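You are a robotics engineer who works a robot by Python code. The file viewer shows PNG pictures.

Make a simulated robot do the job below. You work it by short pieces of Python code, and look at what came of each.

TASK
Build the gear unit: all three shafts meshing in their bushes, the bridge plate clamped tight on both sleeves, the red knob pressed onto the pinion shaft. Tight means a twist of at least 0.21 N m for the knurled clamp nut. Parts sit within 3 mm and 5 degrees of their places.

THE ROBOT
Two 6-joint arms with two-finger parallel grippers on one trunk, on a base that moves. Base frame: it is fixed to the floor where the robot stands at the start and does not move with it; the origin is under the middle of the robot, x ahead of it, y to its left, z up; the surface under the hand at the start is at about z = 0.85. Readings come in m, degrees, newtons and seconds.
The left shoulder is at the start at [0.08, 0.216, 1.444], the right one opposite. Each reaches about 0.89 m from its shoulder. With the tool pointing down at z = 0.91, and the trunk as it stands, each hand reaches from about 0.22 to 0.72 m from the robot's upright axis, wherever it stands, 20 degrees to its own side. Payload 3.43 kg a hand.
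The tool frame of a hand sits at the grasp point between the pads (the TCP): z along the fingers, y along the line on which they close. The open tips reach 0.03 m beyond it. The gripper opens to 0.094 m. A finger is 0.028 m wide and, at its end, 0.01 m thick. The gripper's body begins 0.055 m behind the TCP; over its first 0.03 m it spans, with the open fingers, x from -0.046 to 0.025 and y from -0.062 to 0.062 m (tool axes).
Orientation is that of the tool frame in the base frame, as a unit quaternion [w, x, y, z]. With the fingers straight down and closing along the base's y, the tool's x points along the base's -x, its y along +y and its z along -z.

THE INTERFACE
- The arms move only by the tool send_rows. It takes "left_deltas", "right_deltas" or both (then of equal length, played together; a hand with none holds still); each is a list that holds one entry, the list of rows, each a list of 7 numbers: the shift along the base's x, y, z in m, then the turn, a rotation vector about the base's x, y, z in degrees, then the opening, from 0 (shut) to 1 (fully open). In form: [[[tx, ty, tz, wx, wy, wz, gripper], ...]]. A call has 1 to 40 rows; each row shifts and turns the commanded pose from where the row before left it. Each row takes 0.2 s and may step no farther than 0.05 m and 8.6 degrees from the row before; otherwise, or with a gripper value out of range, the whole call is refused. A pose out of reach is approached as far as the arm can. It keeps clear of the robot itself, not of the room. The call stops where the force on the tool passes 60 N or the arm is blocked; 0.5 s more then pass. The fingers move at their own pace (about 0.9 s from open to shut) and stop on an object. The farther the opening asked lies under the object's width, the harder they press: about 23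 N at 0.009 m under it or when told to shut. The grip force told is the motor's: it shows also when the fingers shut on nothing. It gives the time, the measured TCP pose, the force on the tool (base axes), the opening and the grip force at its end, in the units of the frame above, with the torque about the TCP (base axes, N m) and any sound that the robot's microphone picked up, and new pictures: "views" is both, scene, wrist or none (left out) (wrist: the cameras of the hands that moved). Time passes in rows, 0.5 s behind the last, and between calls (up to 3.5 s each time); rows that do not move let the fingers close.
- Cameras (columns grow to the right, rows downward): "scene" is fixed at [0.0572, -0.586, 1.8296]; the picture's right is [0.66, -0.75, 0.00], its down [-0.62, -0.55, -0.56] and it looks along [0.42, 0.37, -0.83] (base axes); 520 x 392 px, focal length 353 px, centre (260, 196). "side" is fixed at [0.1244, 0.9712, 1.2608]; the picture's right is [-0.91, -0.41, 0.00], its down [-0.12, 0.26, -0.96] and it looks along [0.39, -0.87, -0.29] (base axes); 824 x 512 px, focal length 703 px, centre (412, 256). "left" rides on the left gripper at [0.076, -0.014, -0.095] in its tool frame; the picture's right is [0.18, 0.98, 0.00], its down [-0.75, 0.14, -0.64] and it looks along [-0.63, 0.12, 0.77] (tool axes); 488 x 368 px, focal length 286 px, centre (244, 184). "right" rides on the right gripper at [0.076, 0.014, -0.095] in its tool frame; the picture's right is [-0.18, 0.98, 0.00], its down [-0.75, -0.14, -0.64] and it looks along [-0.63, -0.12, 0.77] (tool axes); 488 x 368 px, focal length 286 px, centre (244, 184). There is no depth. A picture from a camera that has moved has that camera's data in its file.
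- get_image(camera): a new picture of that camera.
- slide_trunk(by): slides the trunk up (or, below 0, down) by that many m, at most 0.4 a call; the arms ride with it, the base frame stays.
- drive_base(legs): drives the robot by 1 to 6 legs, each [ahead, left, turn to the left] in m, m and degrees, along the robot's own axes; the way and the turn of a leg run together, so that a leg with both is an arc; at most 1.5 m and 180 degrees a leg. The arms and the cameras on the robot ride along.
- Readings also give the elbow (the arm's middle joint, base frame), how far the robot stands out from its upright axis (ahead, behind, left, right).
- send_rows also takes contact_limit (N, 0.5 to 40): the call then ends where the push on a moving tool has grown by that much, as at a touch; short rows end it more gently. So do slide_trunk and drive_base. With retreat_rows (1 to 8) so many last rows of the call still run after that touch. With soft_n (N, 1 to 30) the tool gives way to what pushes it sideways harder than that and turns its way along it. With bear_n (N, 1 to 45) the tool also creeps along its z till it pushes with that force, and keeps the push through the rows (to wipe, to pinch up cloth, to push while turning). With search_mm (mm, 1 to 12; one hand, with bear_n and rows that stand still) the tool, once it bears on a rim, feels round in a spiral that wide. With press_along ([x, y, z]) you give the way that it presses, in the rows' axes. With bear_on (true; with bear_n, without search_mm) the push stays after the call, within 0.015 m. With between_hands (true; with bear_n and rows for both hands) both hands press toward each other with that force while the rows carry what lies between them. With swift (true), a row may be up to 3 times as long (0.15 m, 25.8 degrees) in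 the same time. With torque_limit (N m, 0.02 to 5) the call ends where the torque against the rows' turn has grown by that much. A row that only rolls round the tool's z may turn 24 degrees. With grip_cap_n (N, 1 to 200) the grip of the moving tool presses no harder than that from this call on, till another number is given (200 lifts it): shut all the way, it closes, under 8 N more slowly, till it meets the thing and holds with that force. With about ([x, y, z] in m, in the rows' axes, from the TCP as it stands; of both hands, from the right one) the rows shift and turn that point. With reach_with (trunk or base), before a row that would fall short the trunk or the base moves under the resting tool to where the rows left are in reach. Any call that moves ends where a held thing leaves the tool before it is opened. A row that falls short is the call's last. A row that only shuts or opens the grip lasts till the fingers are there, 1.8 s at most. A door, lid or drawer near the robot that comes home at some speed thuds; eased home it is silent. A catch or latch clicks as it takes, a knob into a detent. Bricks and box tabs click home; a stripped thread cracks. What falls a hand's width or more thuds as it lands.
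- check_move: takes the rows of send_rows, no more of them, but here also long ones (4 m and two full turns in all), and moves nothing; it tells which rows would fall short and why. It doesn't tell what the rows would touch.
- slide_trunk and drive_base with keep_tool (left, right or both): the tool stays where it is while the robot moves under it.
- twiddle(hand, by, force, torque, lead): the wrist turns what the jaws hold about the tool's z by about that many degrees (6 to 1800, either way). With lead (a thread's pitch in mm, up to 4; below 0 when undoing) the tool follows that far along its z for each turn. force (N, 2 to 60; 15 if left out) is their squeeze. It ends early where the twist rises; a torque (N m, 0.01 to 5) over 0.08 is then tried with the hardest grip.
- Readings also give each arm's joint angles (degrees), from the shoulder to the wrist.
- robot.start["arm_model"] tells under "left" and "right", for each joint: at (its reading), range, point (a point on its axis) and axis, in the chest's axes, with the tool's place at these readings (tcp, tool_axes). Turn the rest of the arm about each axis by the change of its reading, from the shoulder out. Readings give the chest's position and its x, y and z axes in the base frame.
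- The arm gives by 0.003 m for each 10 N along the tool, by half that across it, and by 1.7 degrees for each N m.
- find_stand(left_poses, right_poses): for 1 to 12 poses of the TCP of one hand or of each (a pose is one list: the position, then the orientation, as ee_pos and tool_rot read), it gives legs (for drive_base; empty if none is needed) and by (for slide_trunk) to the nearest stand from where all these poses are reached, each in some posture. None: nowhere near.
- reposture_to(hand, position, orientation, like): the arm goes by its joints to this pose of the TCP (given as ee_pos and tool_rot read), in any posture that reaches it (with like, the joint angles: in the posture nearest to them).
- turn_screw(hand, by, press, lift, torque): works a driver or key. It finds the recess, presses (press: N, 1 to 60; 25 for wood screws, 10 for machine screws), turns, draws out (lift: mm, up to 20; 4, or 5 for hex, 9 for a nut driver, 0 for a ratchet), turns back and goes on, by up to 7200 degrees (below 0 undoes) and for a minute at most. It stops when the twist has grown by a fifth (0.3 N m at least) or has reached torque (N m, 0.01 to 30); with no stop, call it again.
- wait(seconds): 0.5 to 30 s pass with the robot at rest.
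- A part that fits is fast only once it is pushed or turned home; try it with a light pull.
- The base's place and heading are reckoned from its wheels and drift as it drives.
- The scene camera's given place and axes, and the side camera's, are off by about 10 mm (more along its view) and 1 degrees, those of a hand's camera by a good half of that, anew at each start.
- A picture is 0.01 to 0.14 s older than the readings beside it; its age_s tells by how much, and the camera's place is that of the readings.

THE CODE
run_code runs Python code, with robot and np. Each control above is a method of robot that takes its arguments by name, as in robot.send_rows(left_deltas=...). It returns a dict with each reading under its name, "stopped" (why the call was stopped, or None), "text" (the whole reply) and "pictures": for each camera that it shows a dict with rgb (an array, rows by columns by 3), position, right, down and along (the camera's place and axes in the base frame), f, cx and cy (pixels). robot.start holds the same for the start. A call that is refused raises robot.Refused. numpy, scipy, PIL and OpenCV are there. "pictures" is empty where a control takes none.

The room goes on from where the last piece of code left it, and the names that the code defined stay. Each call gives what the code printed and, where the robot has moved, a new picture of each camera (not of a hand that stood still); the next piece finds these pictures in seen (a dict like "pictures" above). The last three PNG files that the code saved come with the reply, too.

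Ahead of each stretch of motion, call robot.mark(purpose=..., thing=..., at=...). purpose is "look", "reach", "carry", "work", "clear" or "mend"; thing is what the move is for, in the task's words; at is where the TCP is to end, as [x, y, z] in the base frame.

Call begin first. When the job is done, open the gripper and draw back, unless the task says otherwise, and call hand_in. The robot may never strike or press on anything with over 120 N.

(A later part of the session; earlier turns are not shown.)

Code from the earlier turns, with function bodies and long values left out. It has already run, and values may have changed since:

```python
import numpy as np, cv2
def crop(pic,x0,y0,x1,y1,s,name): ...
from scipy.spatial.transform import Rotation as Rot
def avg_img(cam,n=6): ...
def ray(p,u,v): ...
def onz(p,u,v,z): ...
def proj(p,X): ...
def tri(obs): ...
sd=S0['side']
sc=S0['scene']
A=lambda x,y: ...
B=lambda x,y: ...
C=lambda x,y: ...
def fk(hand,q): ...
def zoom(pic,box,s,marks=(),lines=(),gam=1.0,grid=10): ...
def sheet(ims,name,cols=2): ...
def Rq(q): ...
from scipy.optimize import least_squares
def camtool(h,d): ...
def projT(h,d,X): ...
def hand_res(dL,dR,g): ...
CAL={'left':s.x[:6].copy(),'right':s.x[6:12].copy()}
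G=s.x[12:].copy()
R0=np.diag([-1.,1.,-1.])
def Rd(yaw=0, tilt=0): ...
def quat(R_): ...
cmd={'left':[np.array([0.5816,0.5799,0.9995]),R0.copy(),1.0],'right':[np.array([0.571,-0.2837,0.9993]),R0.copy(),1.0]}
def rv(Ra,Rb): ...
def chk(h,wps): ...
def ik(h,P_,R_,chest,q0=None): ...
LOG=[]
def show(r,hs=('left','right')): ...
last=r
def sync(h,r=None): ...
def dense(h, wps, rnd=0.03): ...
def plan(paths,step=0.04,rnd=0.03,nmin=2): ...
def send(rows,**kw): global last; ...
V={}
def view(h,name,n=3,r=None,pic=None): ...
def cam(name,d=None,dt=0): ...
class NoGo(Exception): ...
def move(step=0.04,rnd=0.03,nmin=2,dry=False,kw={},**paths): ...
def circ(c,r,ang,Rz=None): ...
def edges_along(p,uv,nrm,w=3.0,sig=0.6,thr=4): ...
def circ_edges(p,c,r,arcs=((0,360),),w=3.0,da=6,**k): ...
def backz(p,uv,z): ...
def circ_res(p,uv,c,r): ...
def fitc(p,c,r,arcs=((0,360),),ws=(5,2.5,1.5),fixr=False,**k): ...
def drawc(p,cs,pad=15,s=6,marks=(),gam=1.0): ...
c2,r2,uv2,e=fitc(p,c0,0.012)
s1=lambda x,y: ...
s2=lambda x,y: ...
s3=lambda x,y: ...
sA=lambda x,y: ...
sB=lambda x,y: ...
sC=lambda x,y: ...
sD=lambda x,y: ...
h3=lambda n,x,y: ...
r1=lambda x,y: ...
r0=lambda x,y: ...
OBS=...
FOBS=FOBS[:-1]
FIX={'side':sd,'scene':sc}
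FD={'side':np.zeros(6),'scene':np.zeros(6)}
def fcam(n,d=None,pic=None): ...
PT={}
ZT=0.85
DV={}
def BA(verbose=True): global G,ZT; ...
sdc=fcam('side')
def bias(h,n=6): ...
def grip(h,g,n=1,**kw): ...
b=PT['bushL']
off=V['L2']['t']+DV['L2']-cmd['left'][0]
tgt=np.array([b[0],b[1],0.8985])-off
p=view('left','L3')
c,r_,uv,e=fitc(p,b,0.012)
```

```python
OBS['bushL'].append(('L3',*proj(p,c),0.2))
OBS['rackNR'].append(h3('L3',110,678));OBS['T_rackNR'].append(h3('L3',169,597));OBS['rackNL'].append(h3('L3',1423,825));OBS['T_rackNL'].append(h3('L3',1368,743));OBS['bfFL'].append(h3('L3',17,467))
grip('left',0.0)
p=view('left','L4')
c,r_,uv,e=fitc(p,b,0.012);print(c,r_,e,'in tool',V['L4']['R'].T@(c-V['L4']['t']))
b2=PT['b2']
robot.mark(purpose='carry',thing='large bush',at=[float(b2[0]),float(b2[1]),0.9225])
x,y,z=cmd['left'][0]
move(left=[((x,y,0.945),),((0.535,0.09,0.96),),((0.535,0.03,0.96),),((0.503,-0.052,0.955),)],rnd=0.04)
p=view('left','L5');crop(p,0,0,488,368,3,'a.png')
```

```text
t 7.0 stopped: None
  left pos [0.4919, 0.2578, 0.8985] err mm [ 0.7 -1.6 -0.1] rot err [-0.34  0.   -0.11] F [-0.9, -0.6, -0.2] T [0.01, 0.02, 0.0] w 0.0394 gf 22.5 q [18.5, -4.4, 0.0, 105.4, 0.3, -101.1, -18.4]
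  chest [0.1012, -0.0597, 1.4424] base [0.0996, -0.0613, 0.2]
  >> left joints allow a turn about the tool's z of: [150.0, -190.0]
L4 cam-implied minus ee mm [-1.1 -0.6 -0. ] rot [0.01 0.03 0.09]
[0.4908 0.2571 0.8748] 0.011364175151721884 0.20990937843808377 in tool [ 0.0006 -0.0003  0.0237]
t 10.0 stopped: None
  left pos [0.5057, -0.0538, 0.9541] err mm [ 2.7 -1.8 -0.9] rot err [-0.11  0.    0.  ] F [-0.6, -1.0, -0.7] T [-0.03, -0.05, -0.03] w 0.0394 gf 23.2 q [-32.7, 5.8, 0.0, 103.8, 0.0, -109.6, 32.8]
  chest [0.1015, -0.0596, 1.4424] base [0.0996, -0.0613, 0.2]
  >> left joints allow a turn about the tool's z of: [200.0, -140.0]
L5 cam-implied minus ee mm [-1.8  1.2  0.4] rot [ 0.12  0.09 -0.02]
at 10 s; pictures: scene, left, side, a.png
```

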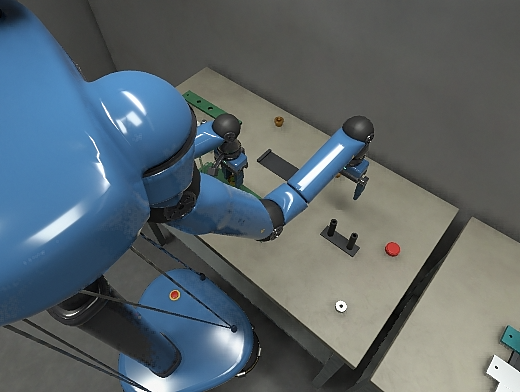

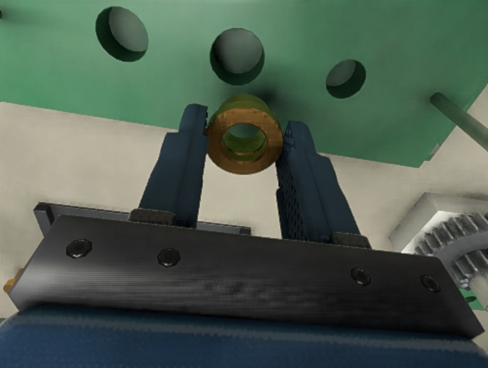

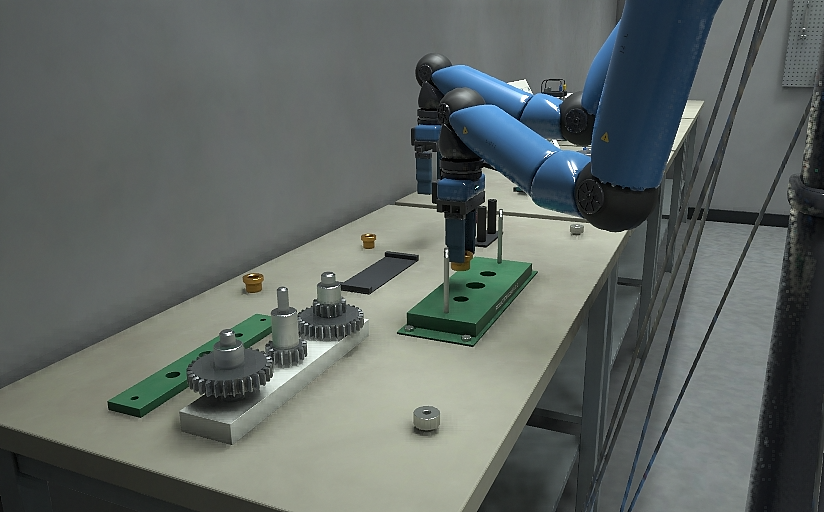

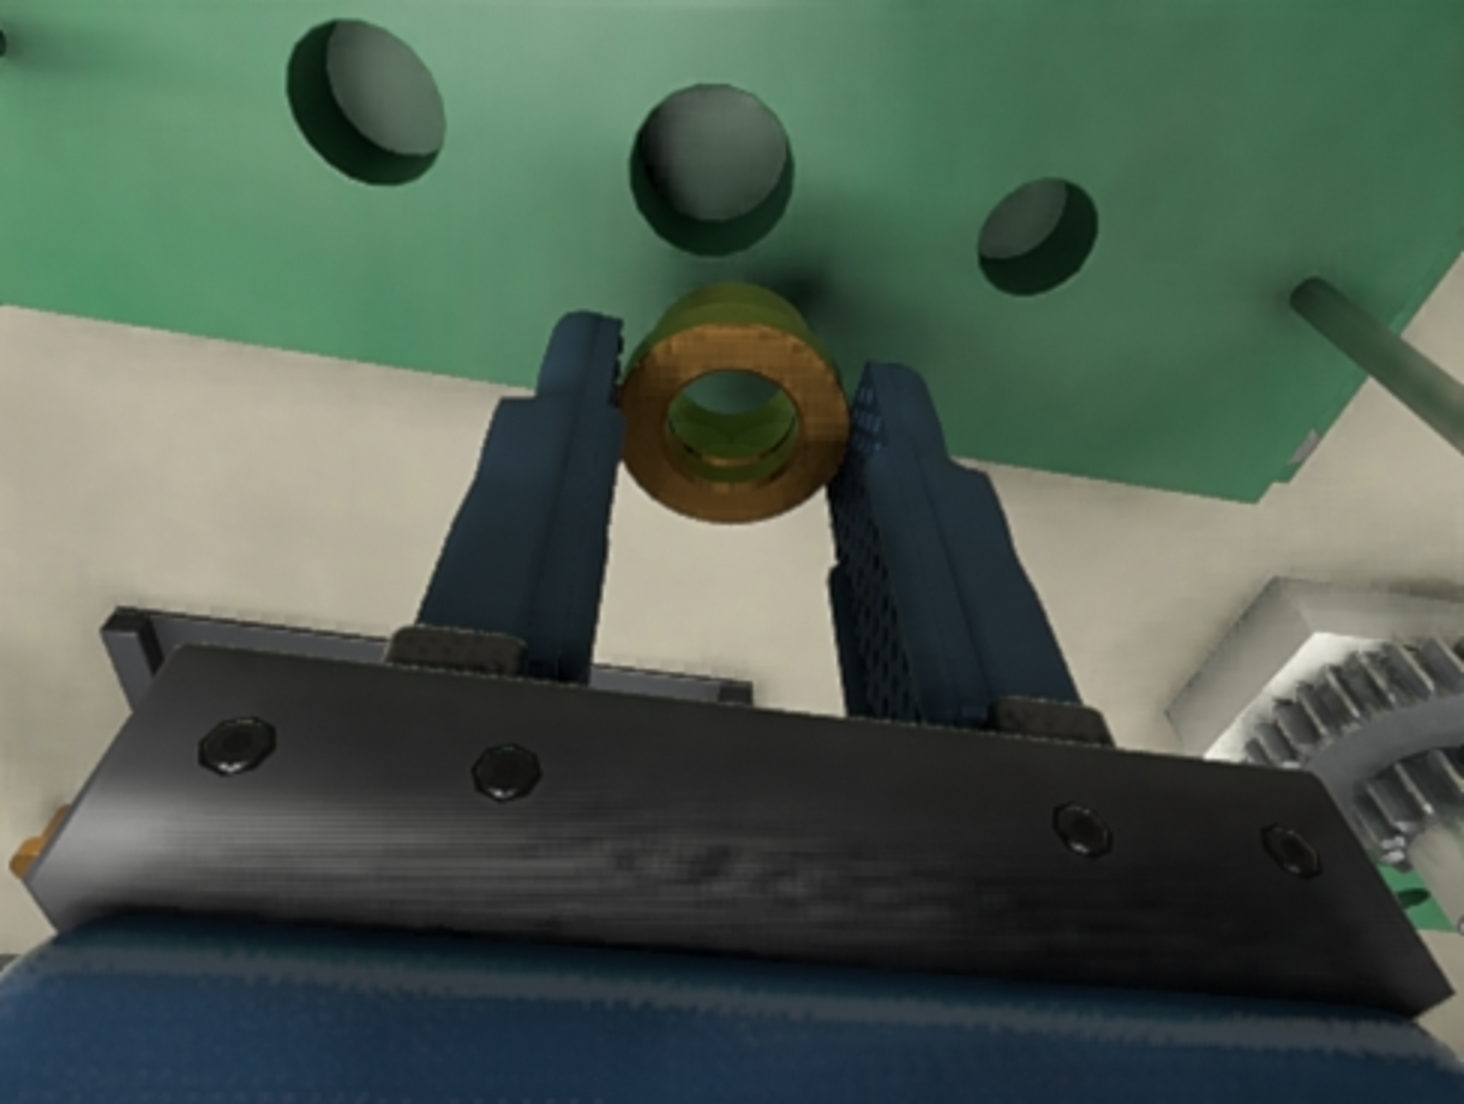

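```python
def toolcam(name):
    # camera in a frame riding with the tool: origin TCP, axes like the base when the tool is straight down
    v=V[name];t,R_=camtool(v['h'],CAL[v['h']]);Rc=R0@R_
    return {'rgb':v['rgb'],'position':R0@t,'right':Rc[:,0],'down':Rc[:,1],'along':Rc[:,2],'f':286.5,'cx':244.,'cy':184.}
cs=[];mk=[]
for n,r0_ in(('b1',.0125),('b2',.0165),('b3',.0145)):
    c,r_,uv,e=fitc(p,PT[n],r0_);print(n,c,r_,e,len(uv));cs.append((c,r_));mk.append(uv)
    OBS[n].append(('L5',*proj(p,c),0.15))
OBS['T_trayC'].append(h3('L5',117,607));OBS['trayA'].append(h3('L5',101,631));OBS['rackNR'].append(h3('L5',1315,633));OBS['T_rackNR'].append(h3('L5',1279,577));OBS['bfFL'].append(h3('L5',1288,481))
OBS['baseFL']=[h3('L5',1256,504),s3(539,860)]
OBS['b3']=[o for o in OBS['b3'] if o[0]!='scene']
BA(False)
for n in('b1','b2','b3','stud1bot','baseFL','bushL'):print(n,PT[n])
p=cam('L5',dt=DV['L5'])
for n,r0_ in(('b1',.0125),('b2',.0165),('b3',.0145)):
    c,r_,uv,e=fitc(p,PT[n],r0_);print(n,c,r_,e,len(uv))
ims=[]
for nm in('L3','L4','L5'):
    q=toolcam(nm)
    c,r_,uv,e=fitc(q,[0,0,-0.0240],0.0195,arcs=((-65,65),),fixr=True,ws=(3,1.5));print(nm,'outer',c*1e3,r_,e)
    ci,ri,uvi,e=fitc(q,[0,0,-0.0240],0.012,arcs=((100,260),),ws=(3,1.5));print(nm,'inner',ci*1e3,ri,e)
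    ims.append(drawc(q,[(c,r_),(c+[0,0,-0.0245],0.0155)],s=5,marks=uv,gam=.7))
sheet(ims,'a.png',3)
```

```text
b1 [0.4817 0.0086 0.874 ] 0.012378756763284733 0.13543857716343122 60
b2 [ 0.4814 -0.061   0.874 ] 0.016465032987351292 0.1848946434861324 59
b3 [ 0.4814 -0.1276  0.874 ] 0.01444286029850383 0.1460496196316588 60
cost 47.5514741587902 149 [('bushS2', 'R0', array([0.2, 1.2])), ('T_rackNL', 'L3', array([-0.1,  1. ])), ('finger', 'L2', array([1.1, 0.1]))]
zt 0.8503601758720687 0.0006480852395054254 odo [ 0.0012 -0.0013  0.0001]
left [ 0.9 -2.3 -4.9] [-0.78 -0.36 -0.19]
right [0.7 0.6 3.8] [ 0.41 -0.1  -0.2 ]
side [ 0.4 11.4  3.3] [ 0.51 -0.52 -0.1 ]
scene [1.1 4.5 1.7] [ 1.19  0.65 -0.32]
{'L0': [0.1, -0.2, 0.1], 'L1': [-0.3, -0.9, -0.0], 'L2': [0.7, 0.2, 0.3], 'L3': [-0.5, 0.9, -0.1], 'L5': [-0.2, -0.2, -0.3], 'R0': [0.0, -0.0, 0.2], 'R1': [0.2, 0.1, -0.1]}
b1 [0.4811 0.0082 0.8744]
b2 [ 0.481  -0.0612  0.8742]
b3 [ 0.4811 -0.1277  0.874 ]
stud1bot [0.481  0.0715 0.8748]
baseFL [0.5358 0.0939 0.8748]
bushL [0.4913 0.2583 0.8753]
b1 [0.4811 0.0082 0.8744] 0.012345154336594154 0.13609569374561625 60
b2 [ 0.481  -0.0612  0.8742] 0.016436325878927727 0.18306673033508206 59
b3 [ 0.481  -0.1277  0.874 ] 0.014430593863939783 0.14592219699325584 60
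L3 outer [  0.4209  -0.3303 -24.    ] 0.01950000158937568 0.14127742249848949
L3 inner [  0.5578  -0.399  -24.    ] 0.01258905590806265 0.13003899060989374
L4 outer [  0.9459   0.1009 -24.    ] 0.01950000156666397 0.14650247181631498
L4 inner [  0.3586  -0.3332 -24.    ] 0.011976378229958664 0.13598299769706895
L5 outer [  0.8253   0.14   -24.    ] 0.019500000432290537 0.12074181884372866
L5 inner [ -0.0586   0.24   -24.    ] 0.011725174226261091 0.3886945156589823
at 10 s; pictures: a.png
```

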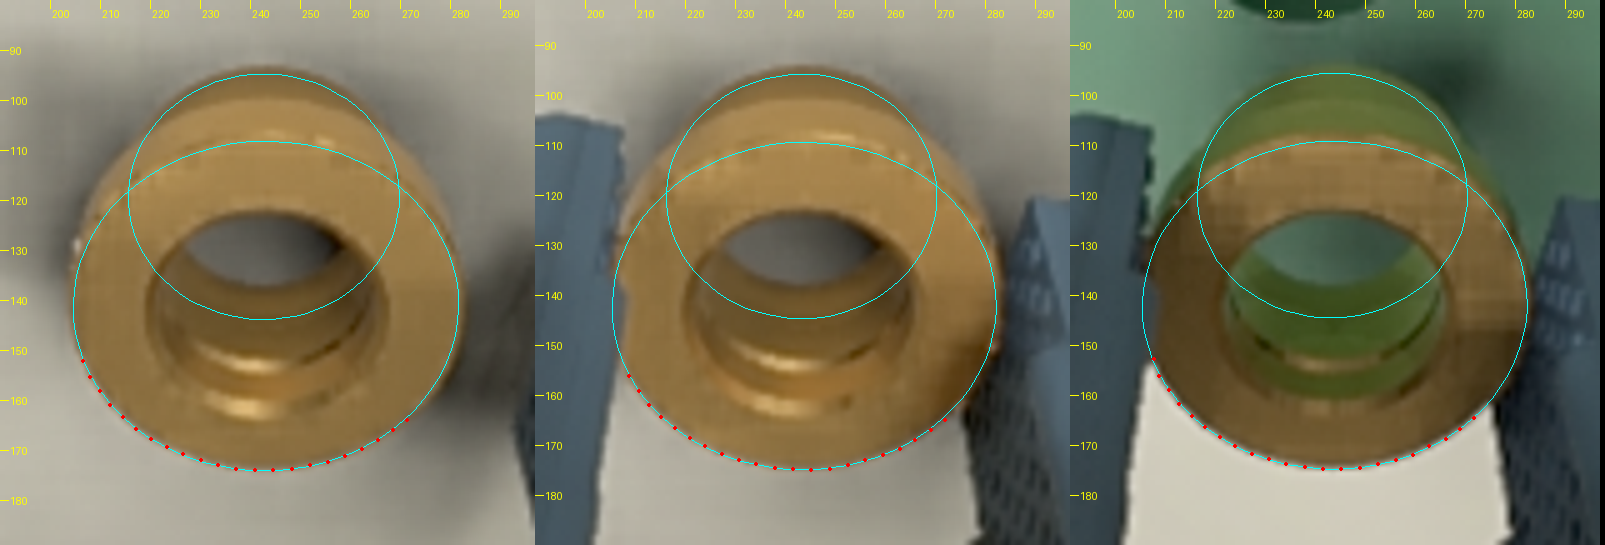

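```python
est=V['L5']['t']+DV['L5'];OFF={'left':est-cmd['left'][0]};print('off',OFF['left']*1e3)
inh=np.array([0.0005,0.0001,0])
tgt=np.array([*PT['b2'][:2],0.929])-inh-OFF['left']
move(left=[(tgt+[0.002,0,0.008],),(tgt,)],step=0.02,rnd=0.01)
p=view('left','L6');crop(p,0,0,488,368,3,'a.png')
def locate(name,feats,draw=None):
    # feats: (centre, radius, arcs): known circles; returns the shift of the view that fits them
    dt=np.zeros(3)
    for w in(4,2,1.5):
        p=cam(name,dt=dt);E=[circ_edges(p,c,r_,arcs,w) for c,r_,arcs in feats]
        s=least_squares(lambda d:np.r_[np.concatenate([circ_res(cam(name,dt=d),uv,c,r_) for uv,(c,r_,a) in zip(E,feats) if len(uv)]),d[2]/0.0005*0.5],dt,loss='soft_l1',f_scale=.3,x_scale=1e-3);dt=s.x
    DV[name]=dt;print('located',name,'shift',np.round(dt*1e3,2),'rms',round(float(np.median(np.abs(s.fun))),2),[len(e) for e in E],'tool at',V[name]['t']+dt,'minus cmd',np.round((V[name]['t']+dt-V[name]['cmd'])*1e3,2))
    if draw: drawc(cam(name,dt=dt),[(c,r_) for c,r_,a in feats],s=4,marks=np.vstack(E),gam=.8).save(draw)
    return V[name]['t']+dt
RB={'b1':0.01235,'b2':0.01644,'b3':0.01443}
e6=locate('L6',[(PT['b1'],RB['b1'],((0,360),)),(PT['b3'],RB['b3'],((140,400),)),(PT['b2'],RB['b2'],((140,220),))],'b.png')
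print('bush minus bore',(e6+inh-PT['b2'])*1e3)
```

```text
off [ 1.5368 -1.3665 -1.0386]
t 11.3 stopped: None
  left pos [0.4821, -0.0602, 0.9292] err mm [ 3.2 -0.3 -0.8] rot err [ 0.    0.   -0.11] F [-0.4, 0.2, -1.0] T [-0.04, -0.01, -0.01] w 0.0394 gf 22.7 q [-35.4, 2.8, 0.0, 103.0, 0.0, -105.8, 35.4]
  chest [0.1015, -0.0597, 1.4424] base [0.0996, -0.0613, 0.2]
  >> left joints allow a turn about the tool's z of: [200.0, -130.0]
L6 cam-implied minus ee mm [-0.2 -0.5  0.2] rot [-0.05 -0.1   0.06]
located L6 shift [-0.5   0.85 -0.15] rms 0.14 [60, 44, 14] tool at [ 0.4815 -0.0596  0.9292] minus cmd [ 2.55  0.35 -0.88]
bush minus bore [ 1.0131  1.7187 54.9391]
at 11 s; pictures: scene, left, side, a.png, b.png
```

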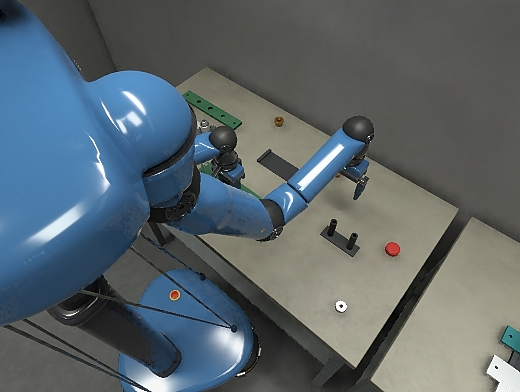

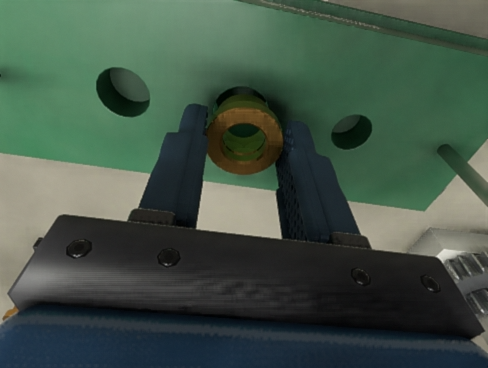

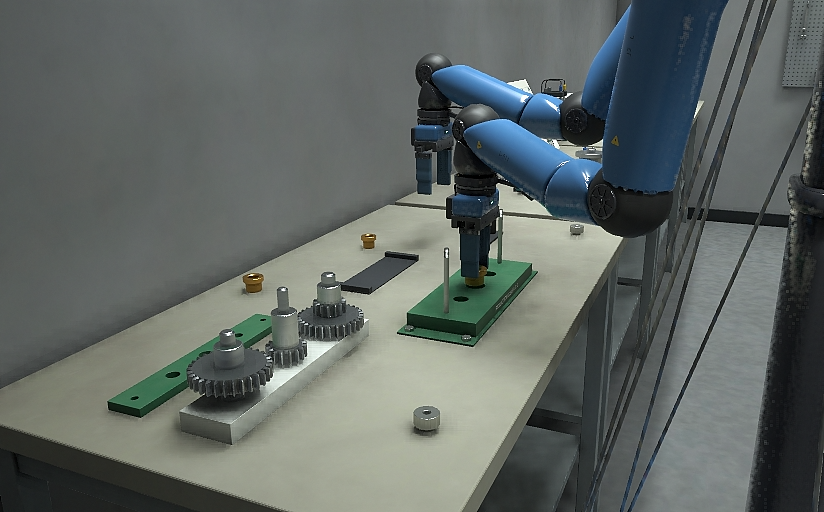

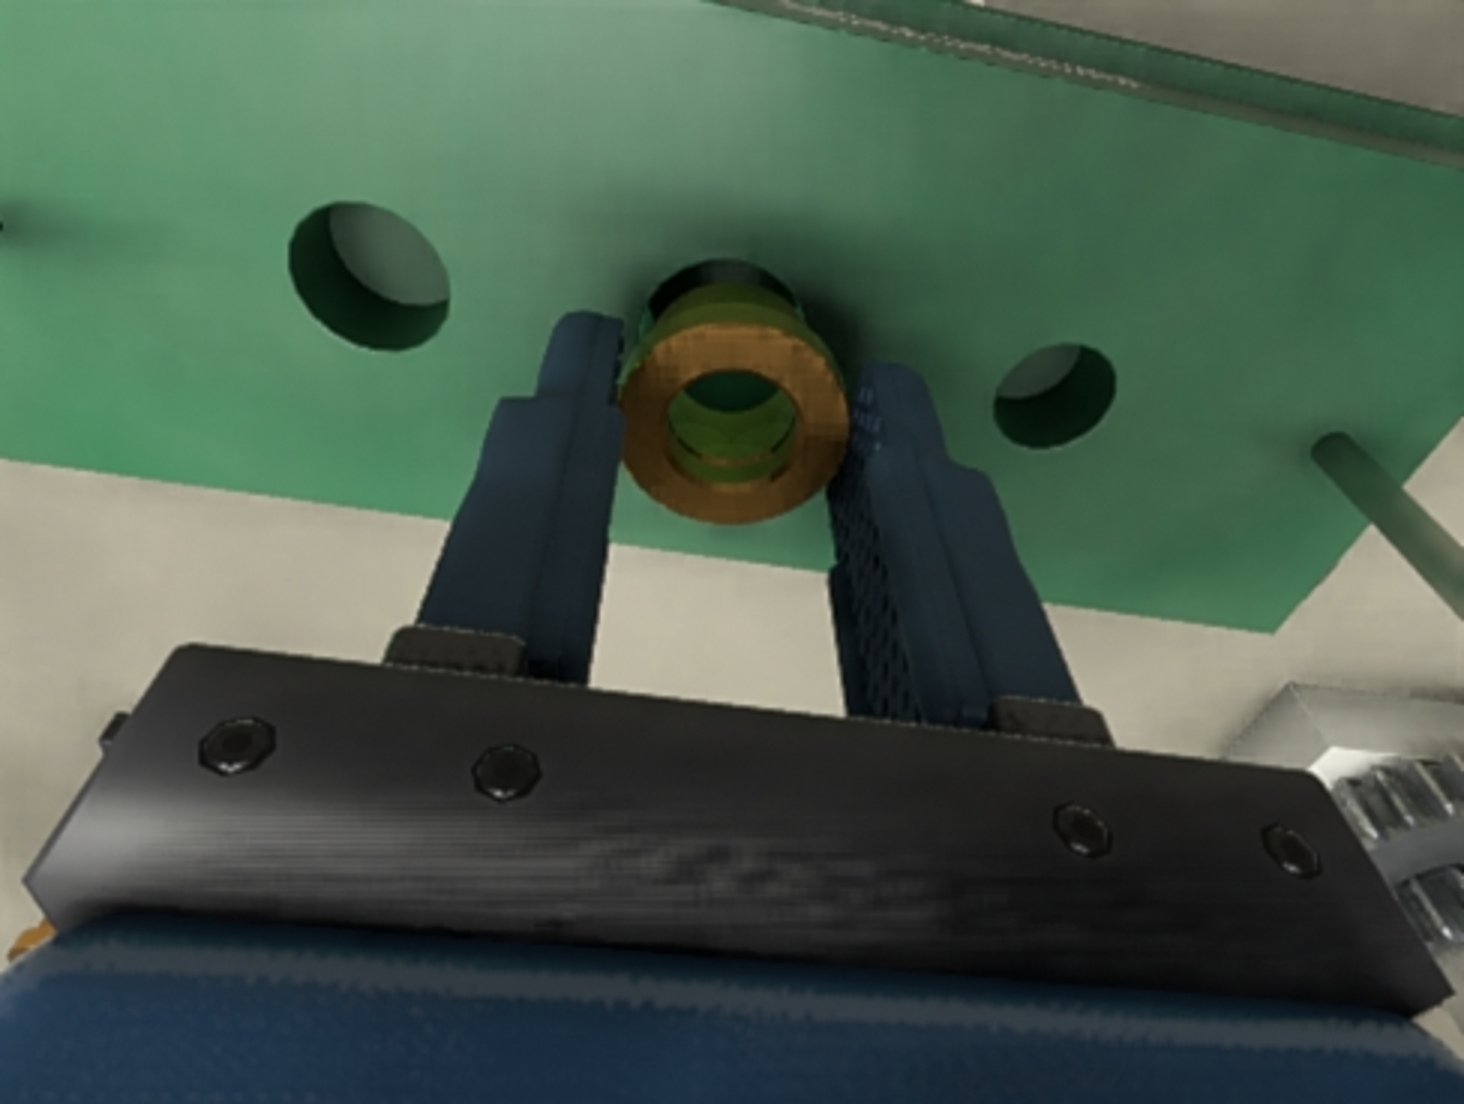

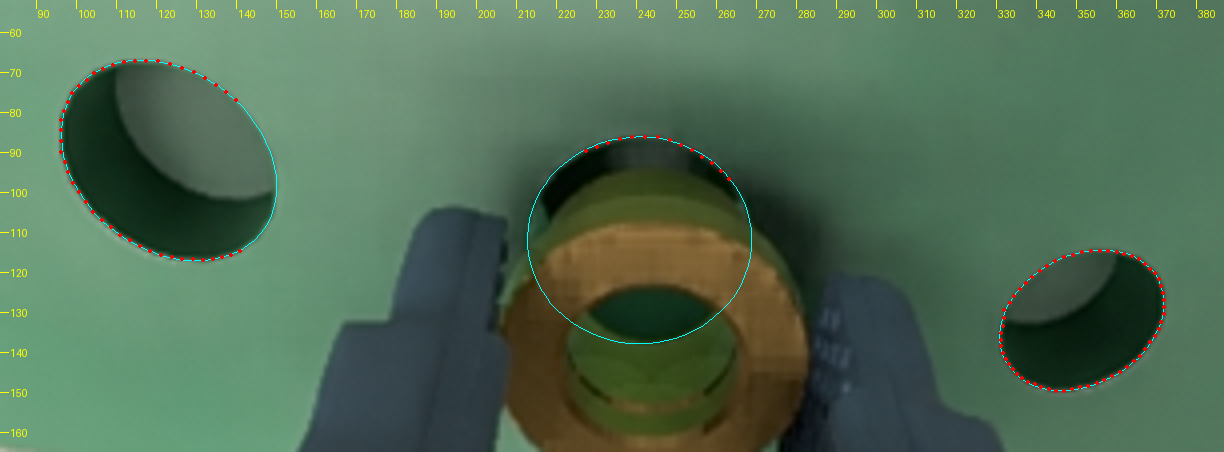

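```python
def down(h,dxy,dz,first=0.002,stp=0.004,**kw):
    g=cmd[h][2];rows=[[float(dxy[0]),float(dxy[1]),-first,0,0,0,g]];rem=dz-first;n=int(np.ceil(rem/stp))
    rows+=[[0,0,-rem/n,0,0,0,g] for _ in range(n)]
    return send({h:rows},**kw)
r=down('left',-(e6+inh-PT['b2'])[:2],0.0255,contact_limit=8)
p=view('left','L7');crop(p,60,20,440,240,4,'a.png')
```

```text
t 13.4 stopped: stopped in row 7 (left hand): the force on the tool changed by as much as was asked; the commanded pose now lies on the row's line, as far along as the tool got
  left pos [0.4808, -0.0623, 0.9064] err mm [ 2.9 -0.6  1.9] rot err [ 0.23 -0.23  0.23] F [2.1, 2.6, -1.4] T [0.05, -0.05, 0.04] w 0.0394 gf 22.3 q [-36.1, 2.3, 0.0, 99.6, -0.4, -101.8, 36.2]
  chest [0.101, -0.0593, 1.4442] base [0.0995, -0.0613, 0.2]
  >> left joints allow a turn about the tool's z of: [200.0, -130.0] | stopped in row 7 (left hand): the force on the tool changed by as much as was asked; the commanded pose now lies on the row's line, as far along as the tool got
L7 cam-implied minus ee mm [-0.3  1.2 -0.6] rot [ 0.02  0.07 -0.16]
at 13 s; pictures: scene, left, side, a.png
```

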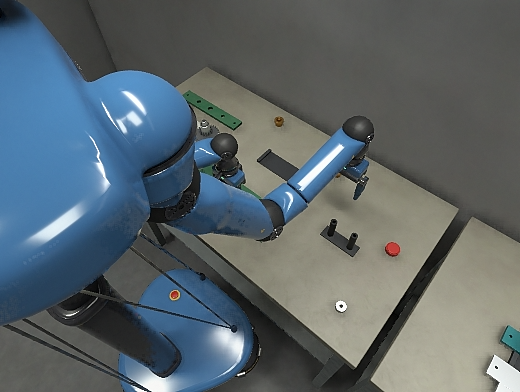

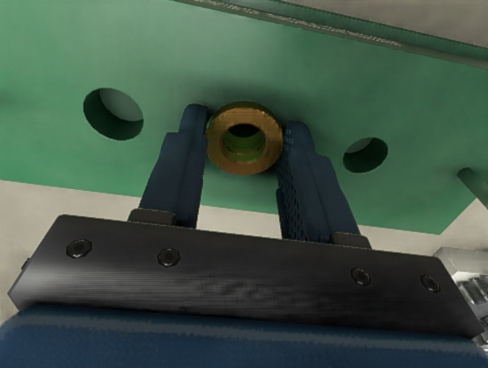

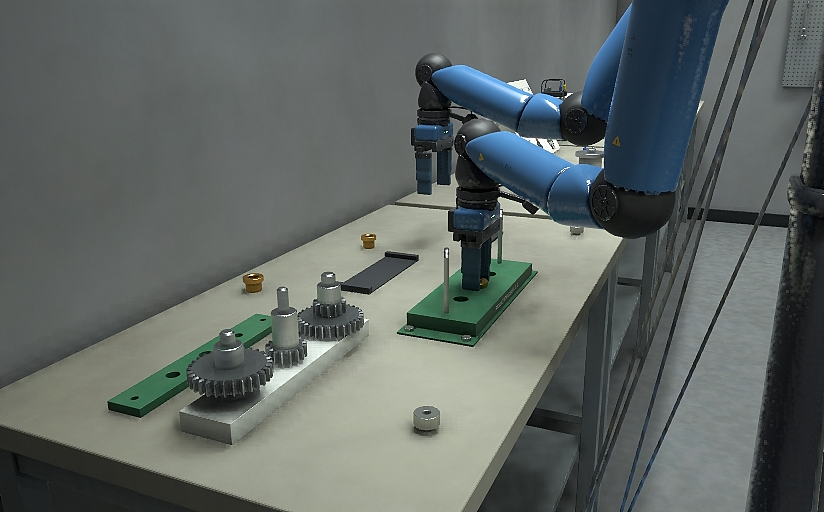

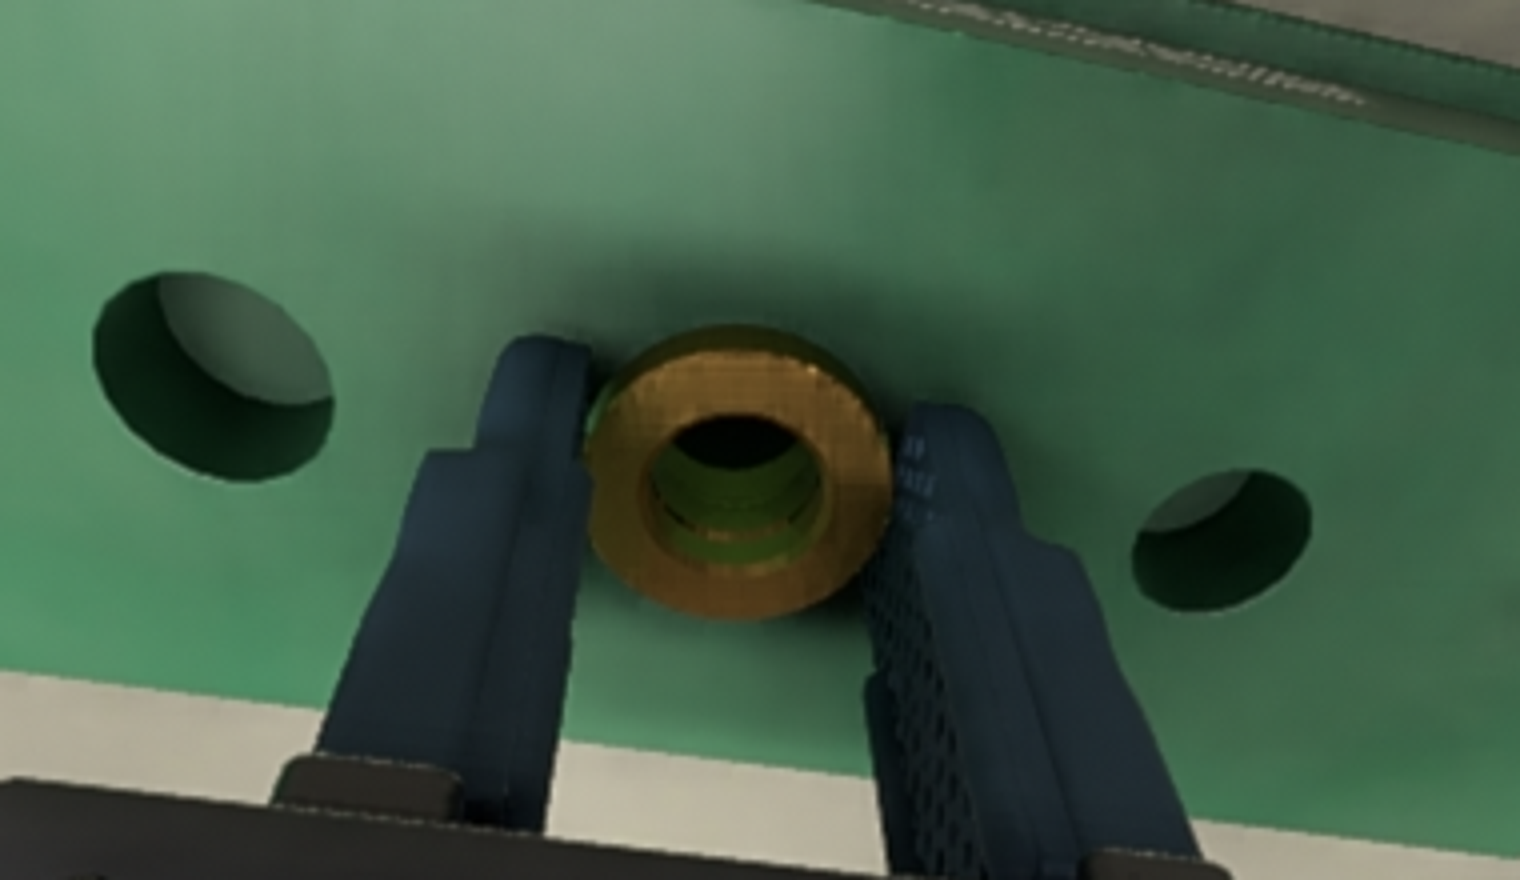

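```python
e7=locate('L7',[(PT['b1'],RB['b1'],((0,360),)),(PT['b3'],RB['b3'],((0,360),))])
print('bush minus bore',(e7+inh-PT['b2'])*1e3)
cmd['left'][0]=e7.copy()
RS1=Rd(0,11)
gS1=np.array([PT['bushS1'][0]-0.002,PT['bushS1'][1],0.900]);gS2=np.array([*PT['bushS2'][:2],0.8985])
ch=np.array([0.1012,-0.0597,1.4424-0.14])
print(ik('left',gS1,RS1,ch),ik('right',gS2,Rd(),ch),ik('left',gS1+[0,0,.03],RS1,ch),ik('right',gS2+[0,0,.03],Rd(),ch))
up=np.array([0,0,0.17])
x,y,z=cmd['left'][0]
pl=[((x,y,z+0.04),),((x+0.10,y+0.03,0.99),Rd(0,4),0.55),(gS1+up,RS1,0.6)]
move(left=pl,right=[(gS2+up,None,0.6)],dry=True)
print(chk('left',[(gS1+[0.003,0,0.14],RS1)]))
```

```text
located L7 shift [-0.77 -0.12  0.54] rms 0.16 [60, 60] tool at [ 0.4799 -0.0618  0.9066] minus cmd [-0.89  0.48  0.23]
bush minus bore [-0.5685 -0.5172 32.4075]
(array([-10.,  56.,   0.,  35.,  -2., -80.,  10.]), 0.0, array([0.5 , 0.1 , 1.13])) (array([  -1.,   47.,    0.,   54.,    0., -101.,    0.]), 0.0, array([ 0.47, -0.27,  1.08])) (array([-10.,  56.,   0.,  41.,  -2., -86.,  10.]), 0.0, array([0.5 , 0.1 , 1.13])) (array([  -1.,   48.,    0.,   58.,    0., -105.,    0.]), 0.0, array([ 0.47, -0.27,  1.09]))
CHECK: every row is in reach 14 rows
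every row is in reach
at 13 s; pictures: scene, side
```

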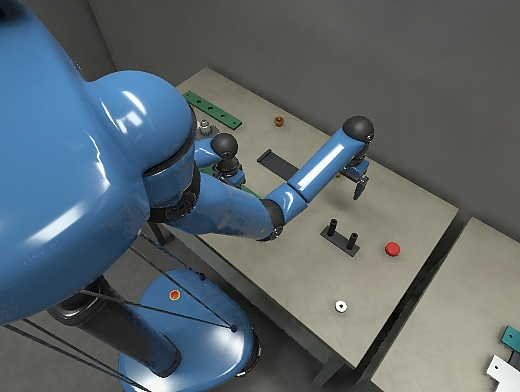

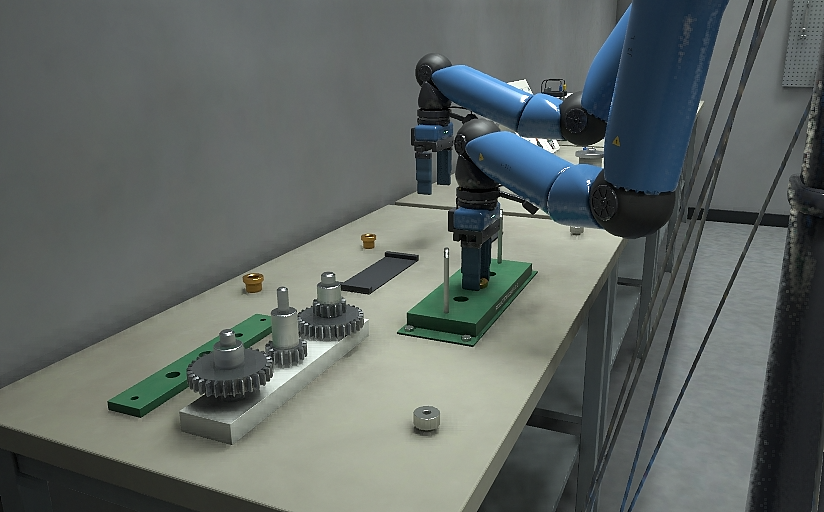

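```python
robot.mark(purpose='clear',thing='large bush',at=[float(x),float(y),float(z+0.04)])
grip('left',0.55)
robot.mark(purpose='reach',thing='medium and small bushes',at=list(map(float,gS1)))
move(left=pl,right=[(gS2+up,None,0.56)])
view('left','L8');view('right','R2')
def trunk(by,**kw):
    global last
    r=robot.slide_trunk(by=by,**kw);last=r
    for h in cmd:
        if kw.get('keep_tool') not in (h,'both'): cmd[h][0]=cmd[h][0]+[0,0,by]
    show(r);print(r['trunk travel left (down, up)']);return r
trunk(-0.14)
view('left','L9');view('right','R3')
sheet([zoom(cam(n),(0,0,488,260),2,grid=40) for n in('L8','R2','L9','R3')],'a.png')
```

```text
t 14.2 stopped: None
  left pos [0.48, -0.064, 0.9066] err mm [ 0.1 -2.2 -0. ] rot err [-0.11  0.11  0.23] F [0.0, 0.2, 0.2] T [-0.01, 0.02, 0.01] w 0.051 gf 0.1 q [-36.0, 2.3, 0.0, 99.6, 0.1, -102.0, 36.2]
  chest [0.0986, -0.0604, 1.4437] base [0.0995, -0.0614, 0.1]
  >> left joints allow a turn about the tool's z of: [200.0, -130.0]
t 17.6 stopped: None
  left pos [0.85, 0.0402, 1.068] err mm [-0.1 -1.4 -2. ] rot err [-0.11  0.1  -0.01] F [0.6, -0.3, 0.2] T [0.0, -0.01, 0.02] w 0.0562 gf 0.0 q [-10.1, 56.0, 0.0, 40.3, -1.8, -85.7, 10.1]
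  right pos [0.791, -0.2702, 1.0679] err mm [ 1.8 -0.1 -0.6] rot err [ 0.   -0.23 -0.11] F [0.6, 0.2, -0.6] T [-0.01, -0.02, 0.01] w 0.0531 gf 0.1 q [-0.5, 47.7, 0.0, 57.3, 0.0, -104.8, 0.6]
  chest [0.1003, -0.0594, 1.4432] base [0.0996, -0.0613, 0.2]
  >> left joints allow a turn about the tool's z of: [180.0, -160.0] | right joints allow a turn about the tool's z of: [170.0, -170.0]
L8 cam-implied minus ee mm [-0.1  0.1  0.8] rot [ 0.05  0.17 -0.1 ]
R2 cam-implied minus ee mm [-0.5 -0.5  0.9] rot [-0.05  0.06  0.12]
t 19.8 stopped: None
  left pos [0.8499, 0.041, 0.9291] err mm [-0.2 -0.6 -0.9] rot err [-0.11  0.1  -0.01] F [-0.1, -0.2, 0.9] T [-0.03, -0.01, -0.01] w 0.0562 gf 0.0 q [-10.1, 56.1, 0.0, 40.1, -1.8, -85.6, 10.1]
  right pos [0.792, -0.2715, 0.9293] err mm [ 2.8 -1.4  0.8] rot err [ 0.   -0.23 -0.11] F [0.0, -0.3, 0.5] T [0.02, 0.0, 0.01] w 0.0531 gf 0.0 q [-0.5, 47.7, 0.0, 57.3, 0.0, -104.8, 0.6]
  chest [0.1006, -0.0595, 1.304] base [0.0996, -0.0613, 0.2]
[-0.635, 0.205]
L9 cam-implied minus ee mm [-0.5  1.  -1.2] rot [ 0.02  0.14 -0.13]
R3 cam-implied minus ee mm [-1.4  1.7  0.9] rot [ 0.07 -0.01  0.09]
at 20 s; pictures: scene, right, left, side, a.png
```

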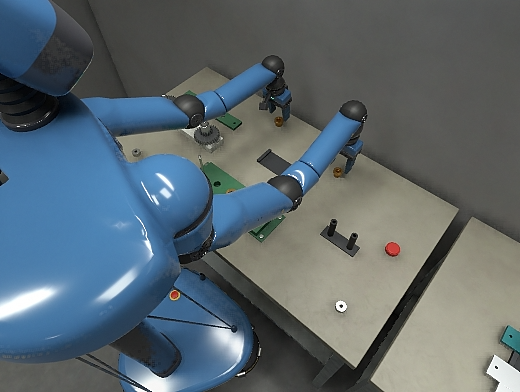

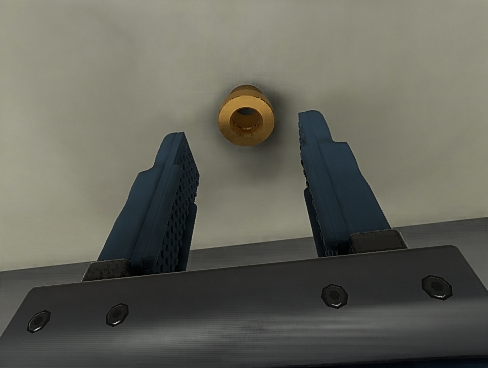

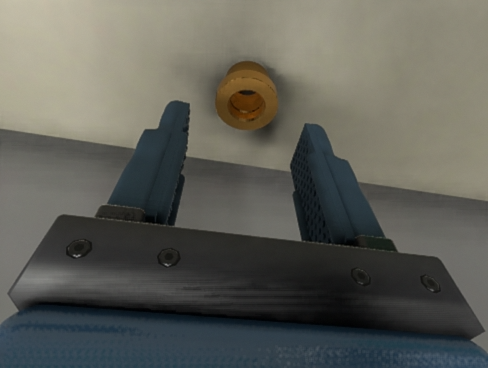

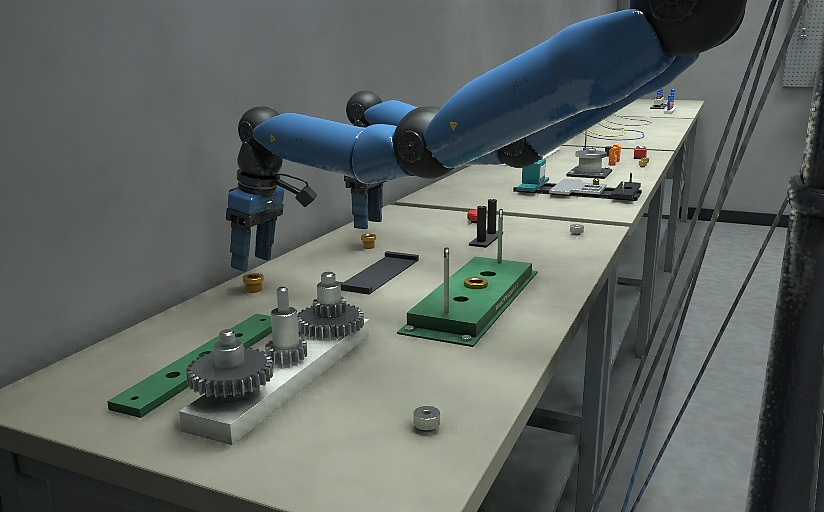

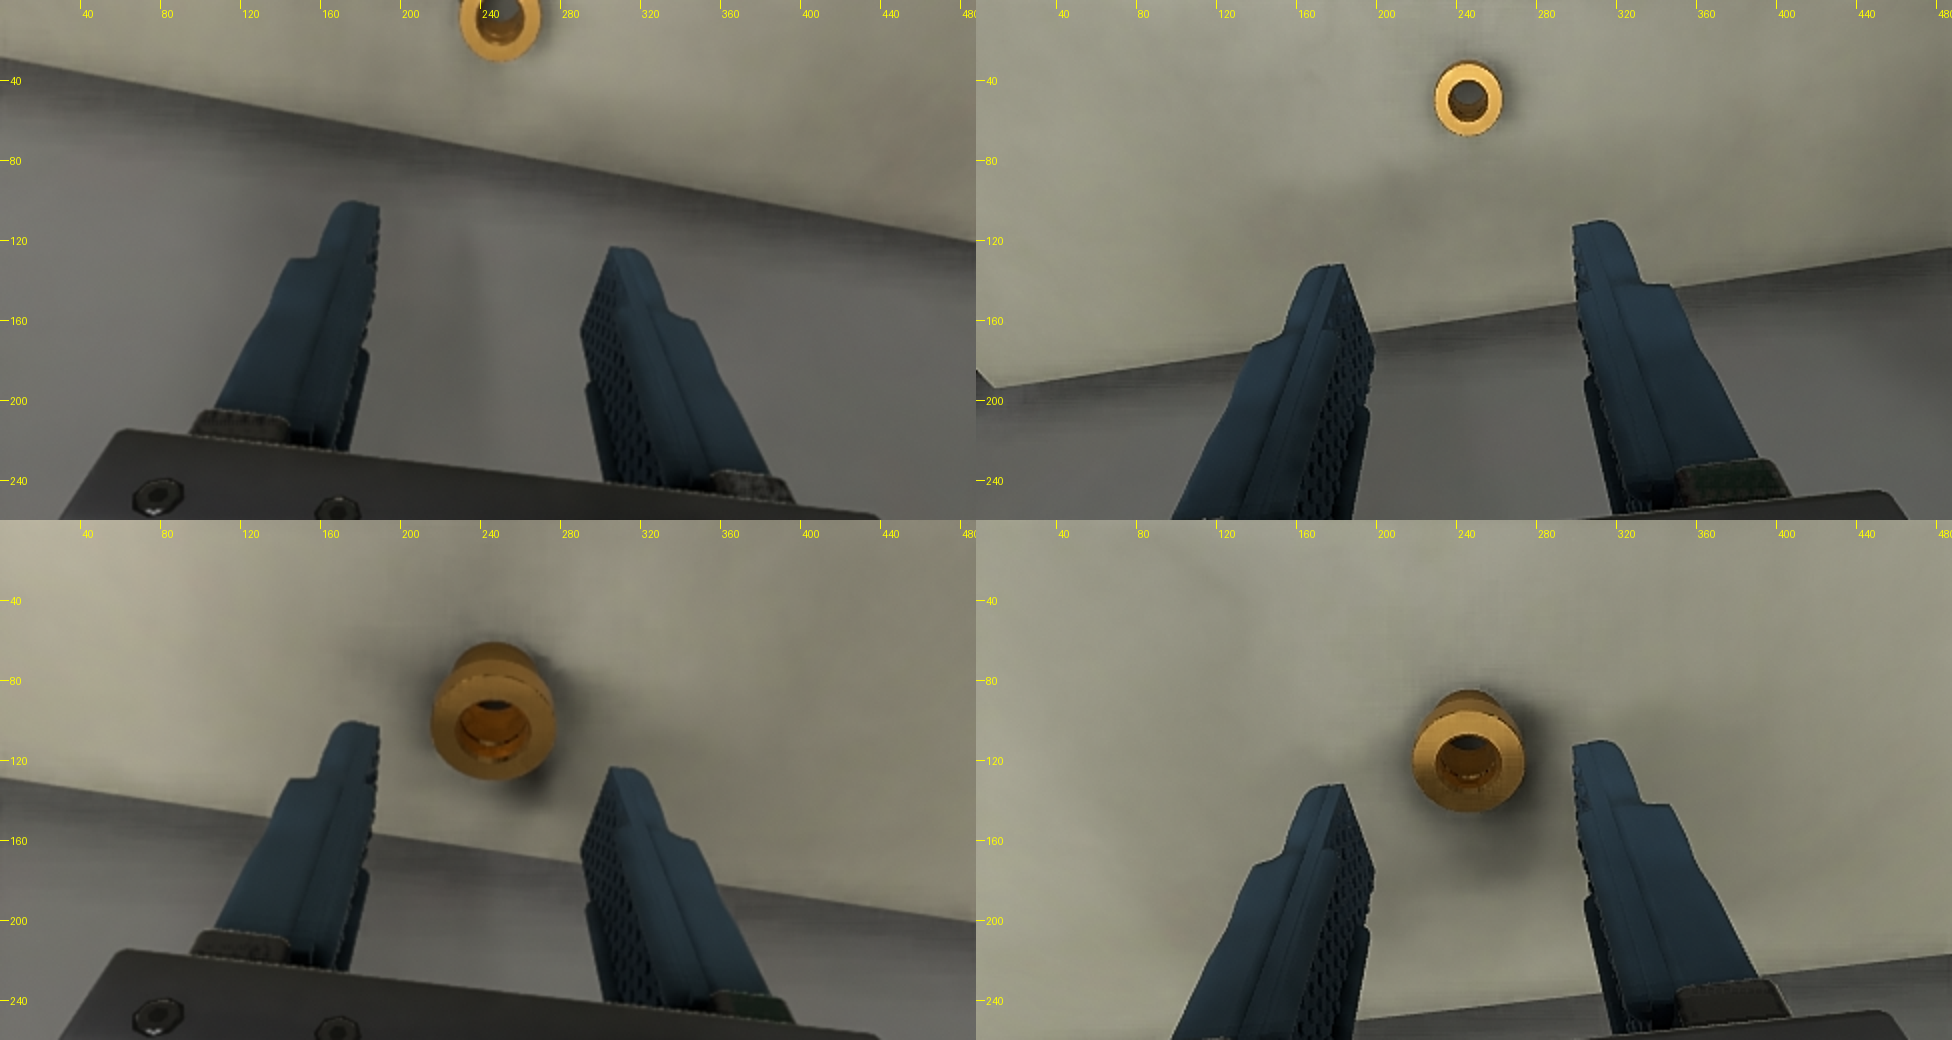

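```python
ims=[]
for nm,key,ro,ri in(('L8','bushS1',.0175,.011),('L9','bushS1',.0175,.011),('R2','bushS2',.0155,.009),('R3','bushS2',.0155,.009)):
    p=cam(nm);c0=np.array([*PT[key][:2],0.8752])
    c,r_,uv,e=fitc(p,c0,ro,arcs=((-95,95),),ws=(6,3,1.5));ci,ri,uvi,ei=fitc(p,c,ri,ws=(3,2,1.5),arcs=((0,360),) if nm in('R2',) else ((70,290),))
    print(nm,c,r_,round(e,2),ci,ri,round(ei,2),'rel tool',np.round((c-V[nm]['t'])*1e3,1))
    OBS[key].append((nm,*proj(p,c),0.25))
    ims.append(drawc(p,[(c,r_),(ci,ri)],s=5,marks=np.vstack([uv,uvi])))
sheet(ims,'a.png',4)
BA(False);print(PT['bushS1'],PT['bushS2'],PT['b1'],PT['b2'],PT['b3'])
for nm,key in(('L9','bushS1'),('R3','bushS2')): print(nm,(PT[key]-V[nm]['t']-DV[nm])*1e3)
```

```text
L8 [0.8535 0.0413 0.8752] 0.017407682816701683 0.19 [0.8534 0.0413 0.8752] 0.010706277266244296 0.09 rel tool [   3.6    1.  -193.2]
L9 [0.8527 0.042  0.8752] 0.01789792375502964 0.15 [0.8534 0.042  0.8752] 0.01092040180810244 0.19 rel tool [  3.1   0.5 -53.3]
R2 [ 0.7847 -0.2697  0.8752] 0.014614437816070294 0.59 [ 0.783  -0.2691  0.8752] 0.008570728450440398 0.36 rel tool [  -6.     0.8 -193.2]
R3 [ 0.7912 -0.2698  0.8752] 0.015856764826468934 0.2 [ 0.7913 -0.2698  0.8752] 0.009433029935627495 0.1 rel tool [ -0.1   0.8 -54.5]
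cost 57.96602214202535 157 [('bushS2', 'R0', array([0.3, 1.1])), ('T_rackNL', 'L3', array([-0.1,  1. ])), ('knob', 'scene', array([ 0.3, -0.9])), ('finger', 'L2', array([1.1, 0.1])), ('finger', 'L0', array([ 0.9, -0.3]))]
zt 0.8506689282188232 0.0006205768172099095 odo [ 0.0011 -0.0012  0.0002]
left [ 1.4 -2.4 -4.7] [-0.8  -0.53 -0.21]
right [1.2 0.6 4. ] [ 0.43 -0.33 -0.21]
side [-0.5 11.6  2.3] [ 0.5  -0.65 -0.09]
scene [-0.9  4.9  0.8] [ 1.17  0.52 -0.31]
{'L0': [0.2, -0.2, 0.1], 'L1': [-0.3, -1.0, -0.0], 'L2': [0.6, 0.2, 0.3], 'L3': [-0.4, 1.0, -0.1], 'L5': [-0.2, -0.1, -0.3], 'L8': [-0.8, 0.3, -0.1], 'L9': [0.5, -0.4, 0.1], 'R0': [0.0, -0.0, 0.2], 'R1': [0.2, 0.4, -0.0], 'R2': [3.5, -0.2, 0.1], 'R3': [-2.2, -0.1, -0.2]}
[0.8527 0.0415 0.876 ] [ 0.789  -0.2699  0.8752] [0.4812 0.0082 0.8745] [ 0.4811 -0.0611  0.8743] [ 0.4812 -0.1276  0.874 ]
L9 [  2.6026   0.3615 -52.625 ]
R3 [ -0.1372   0.8332 -54.3962]
at 20 s; pictures: a.png
```

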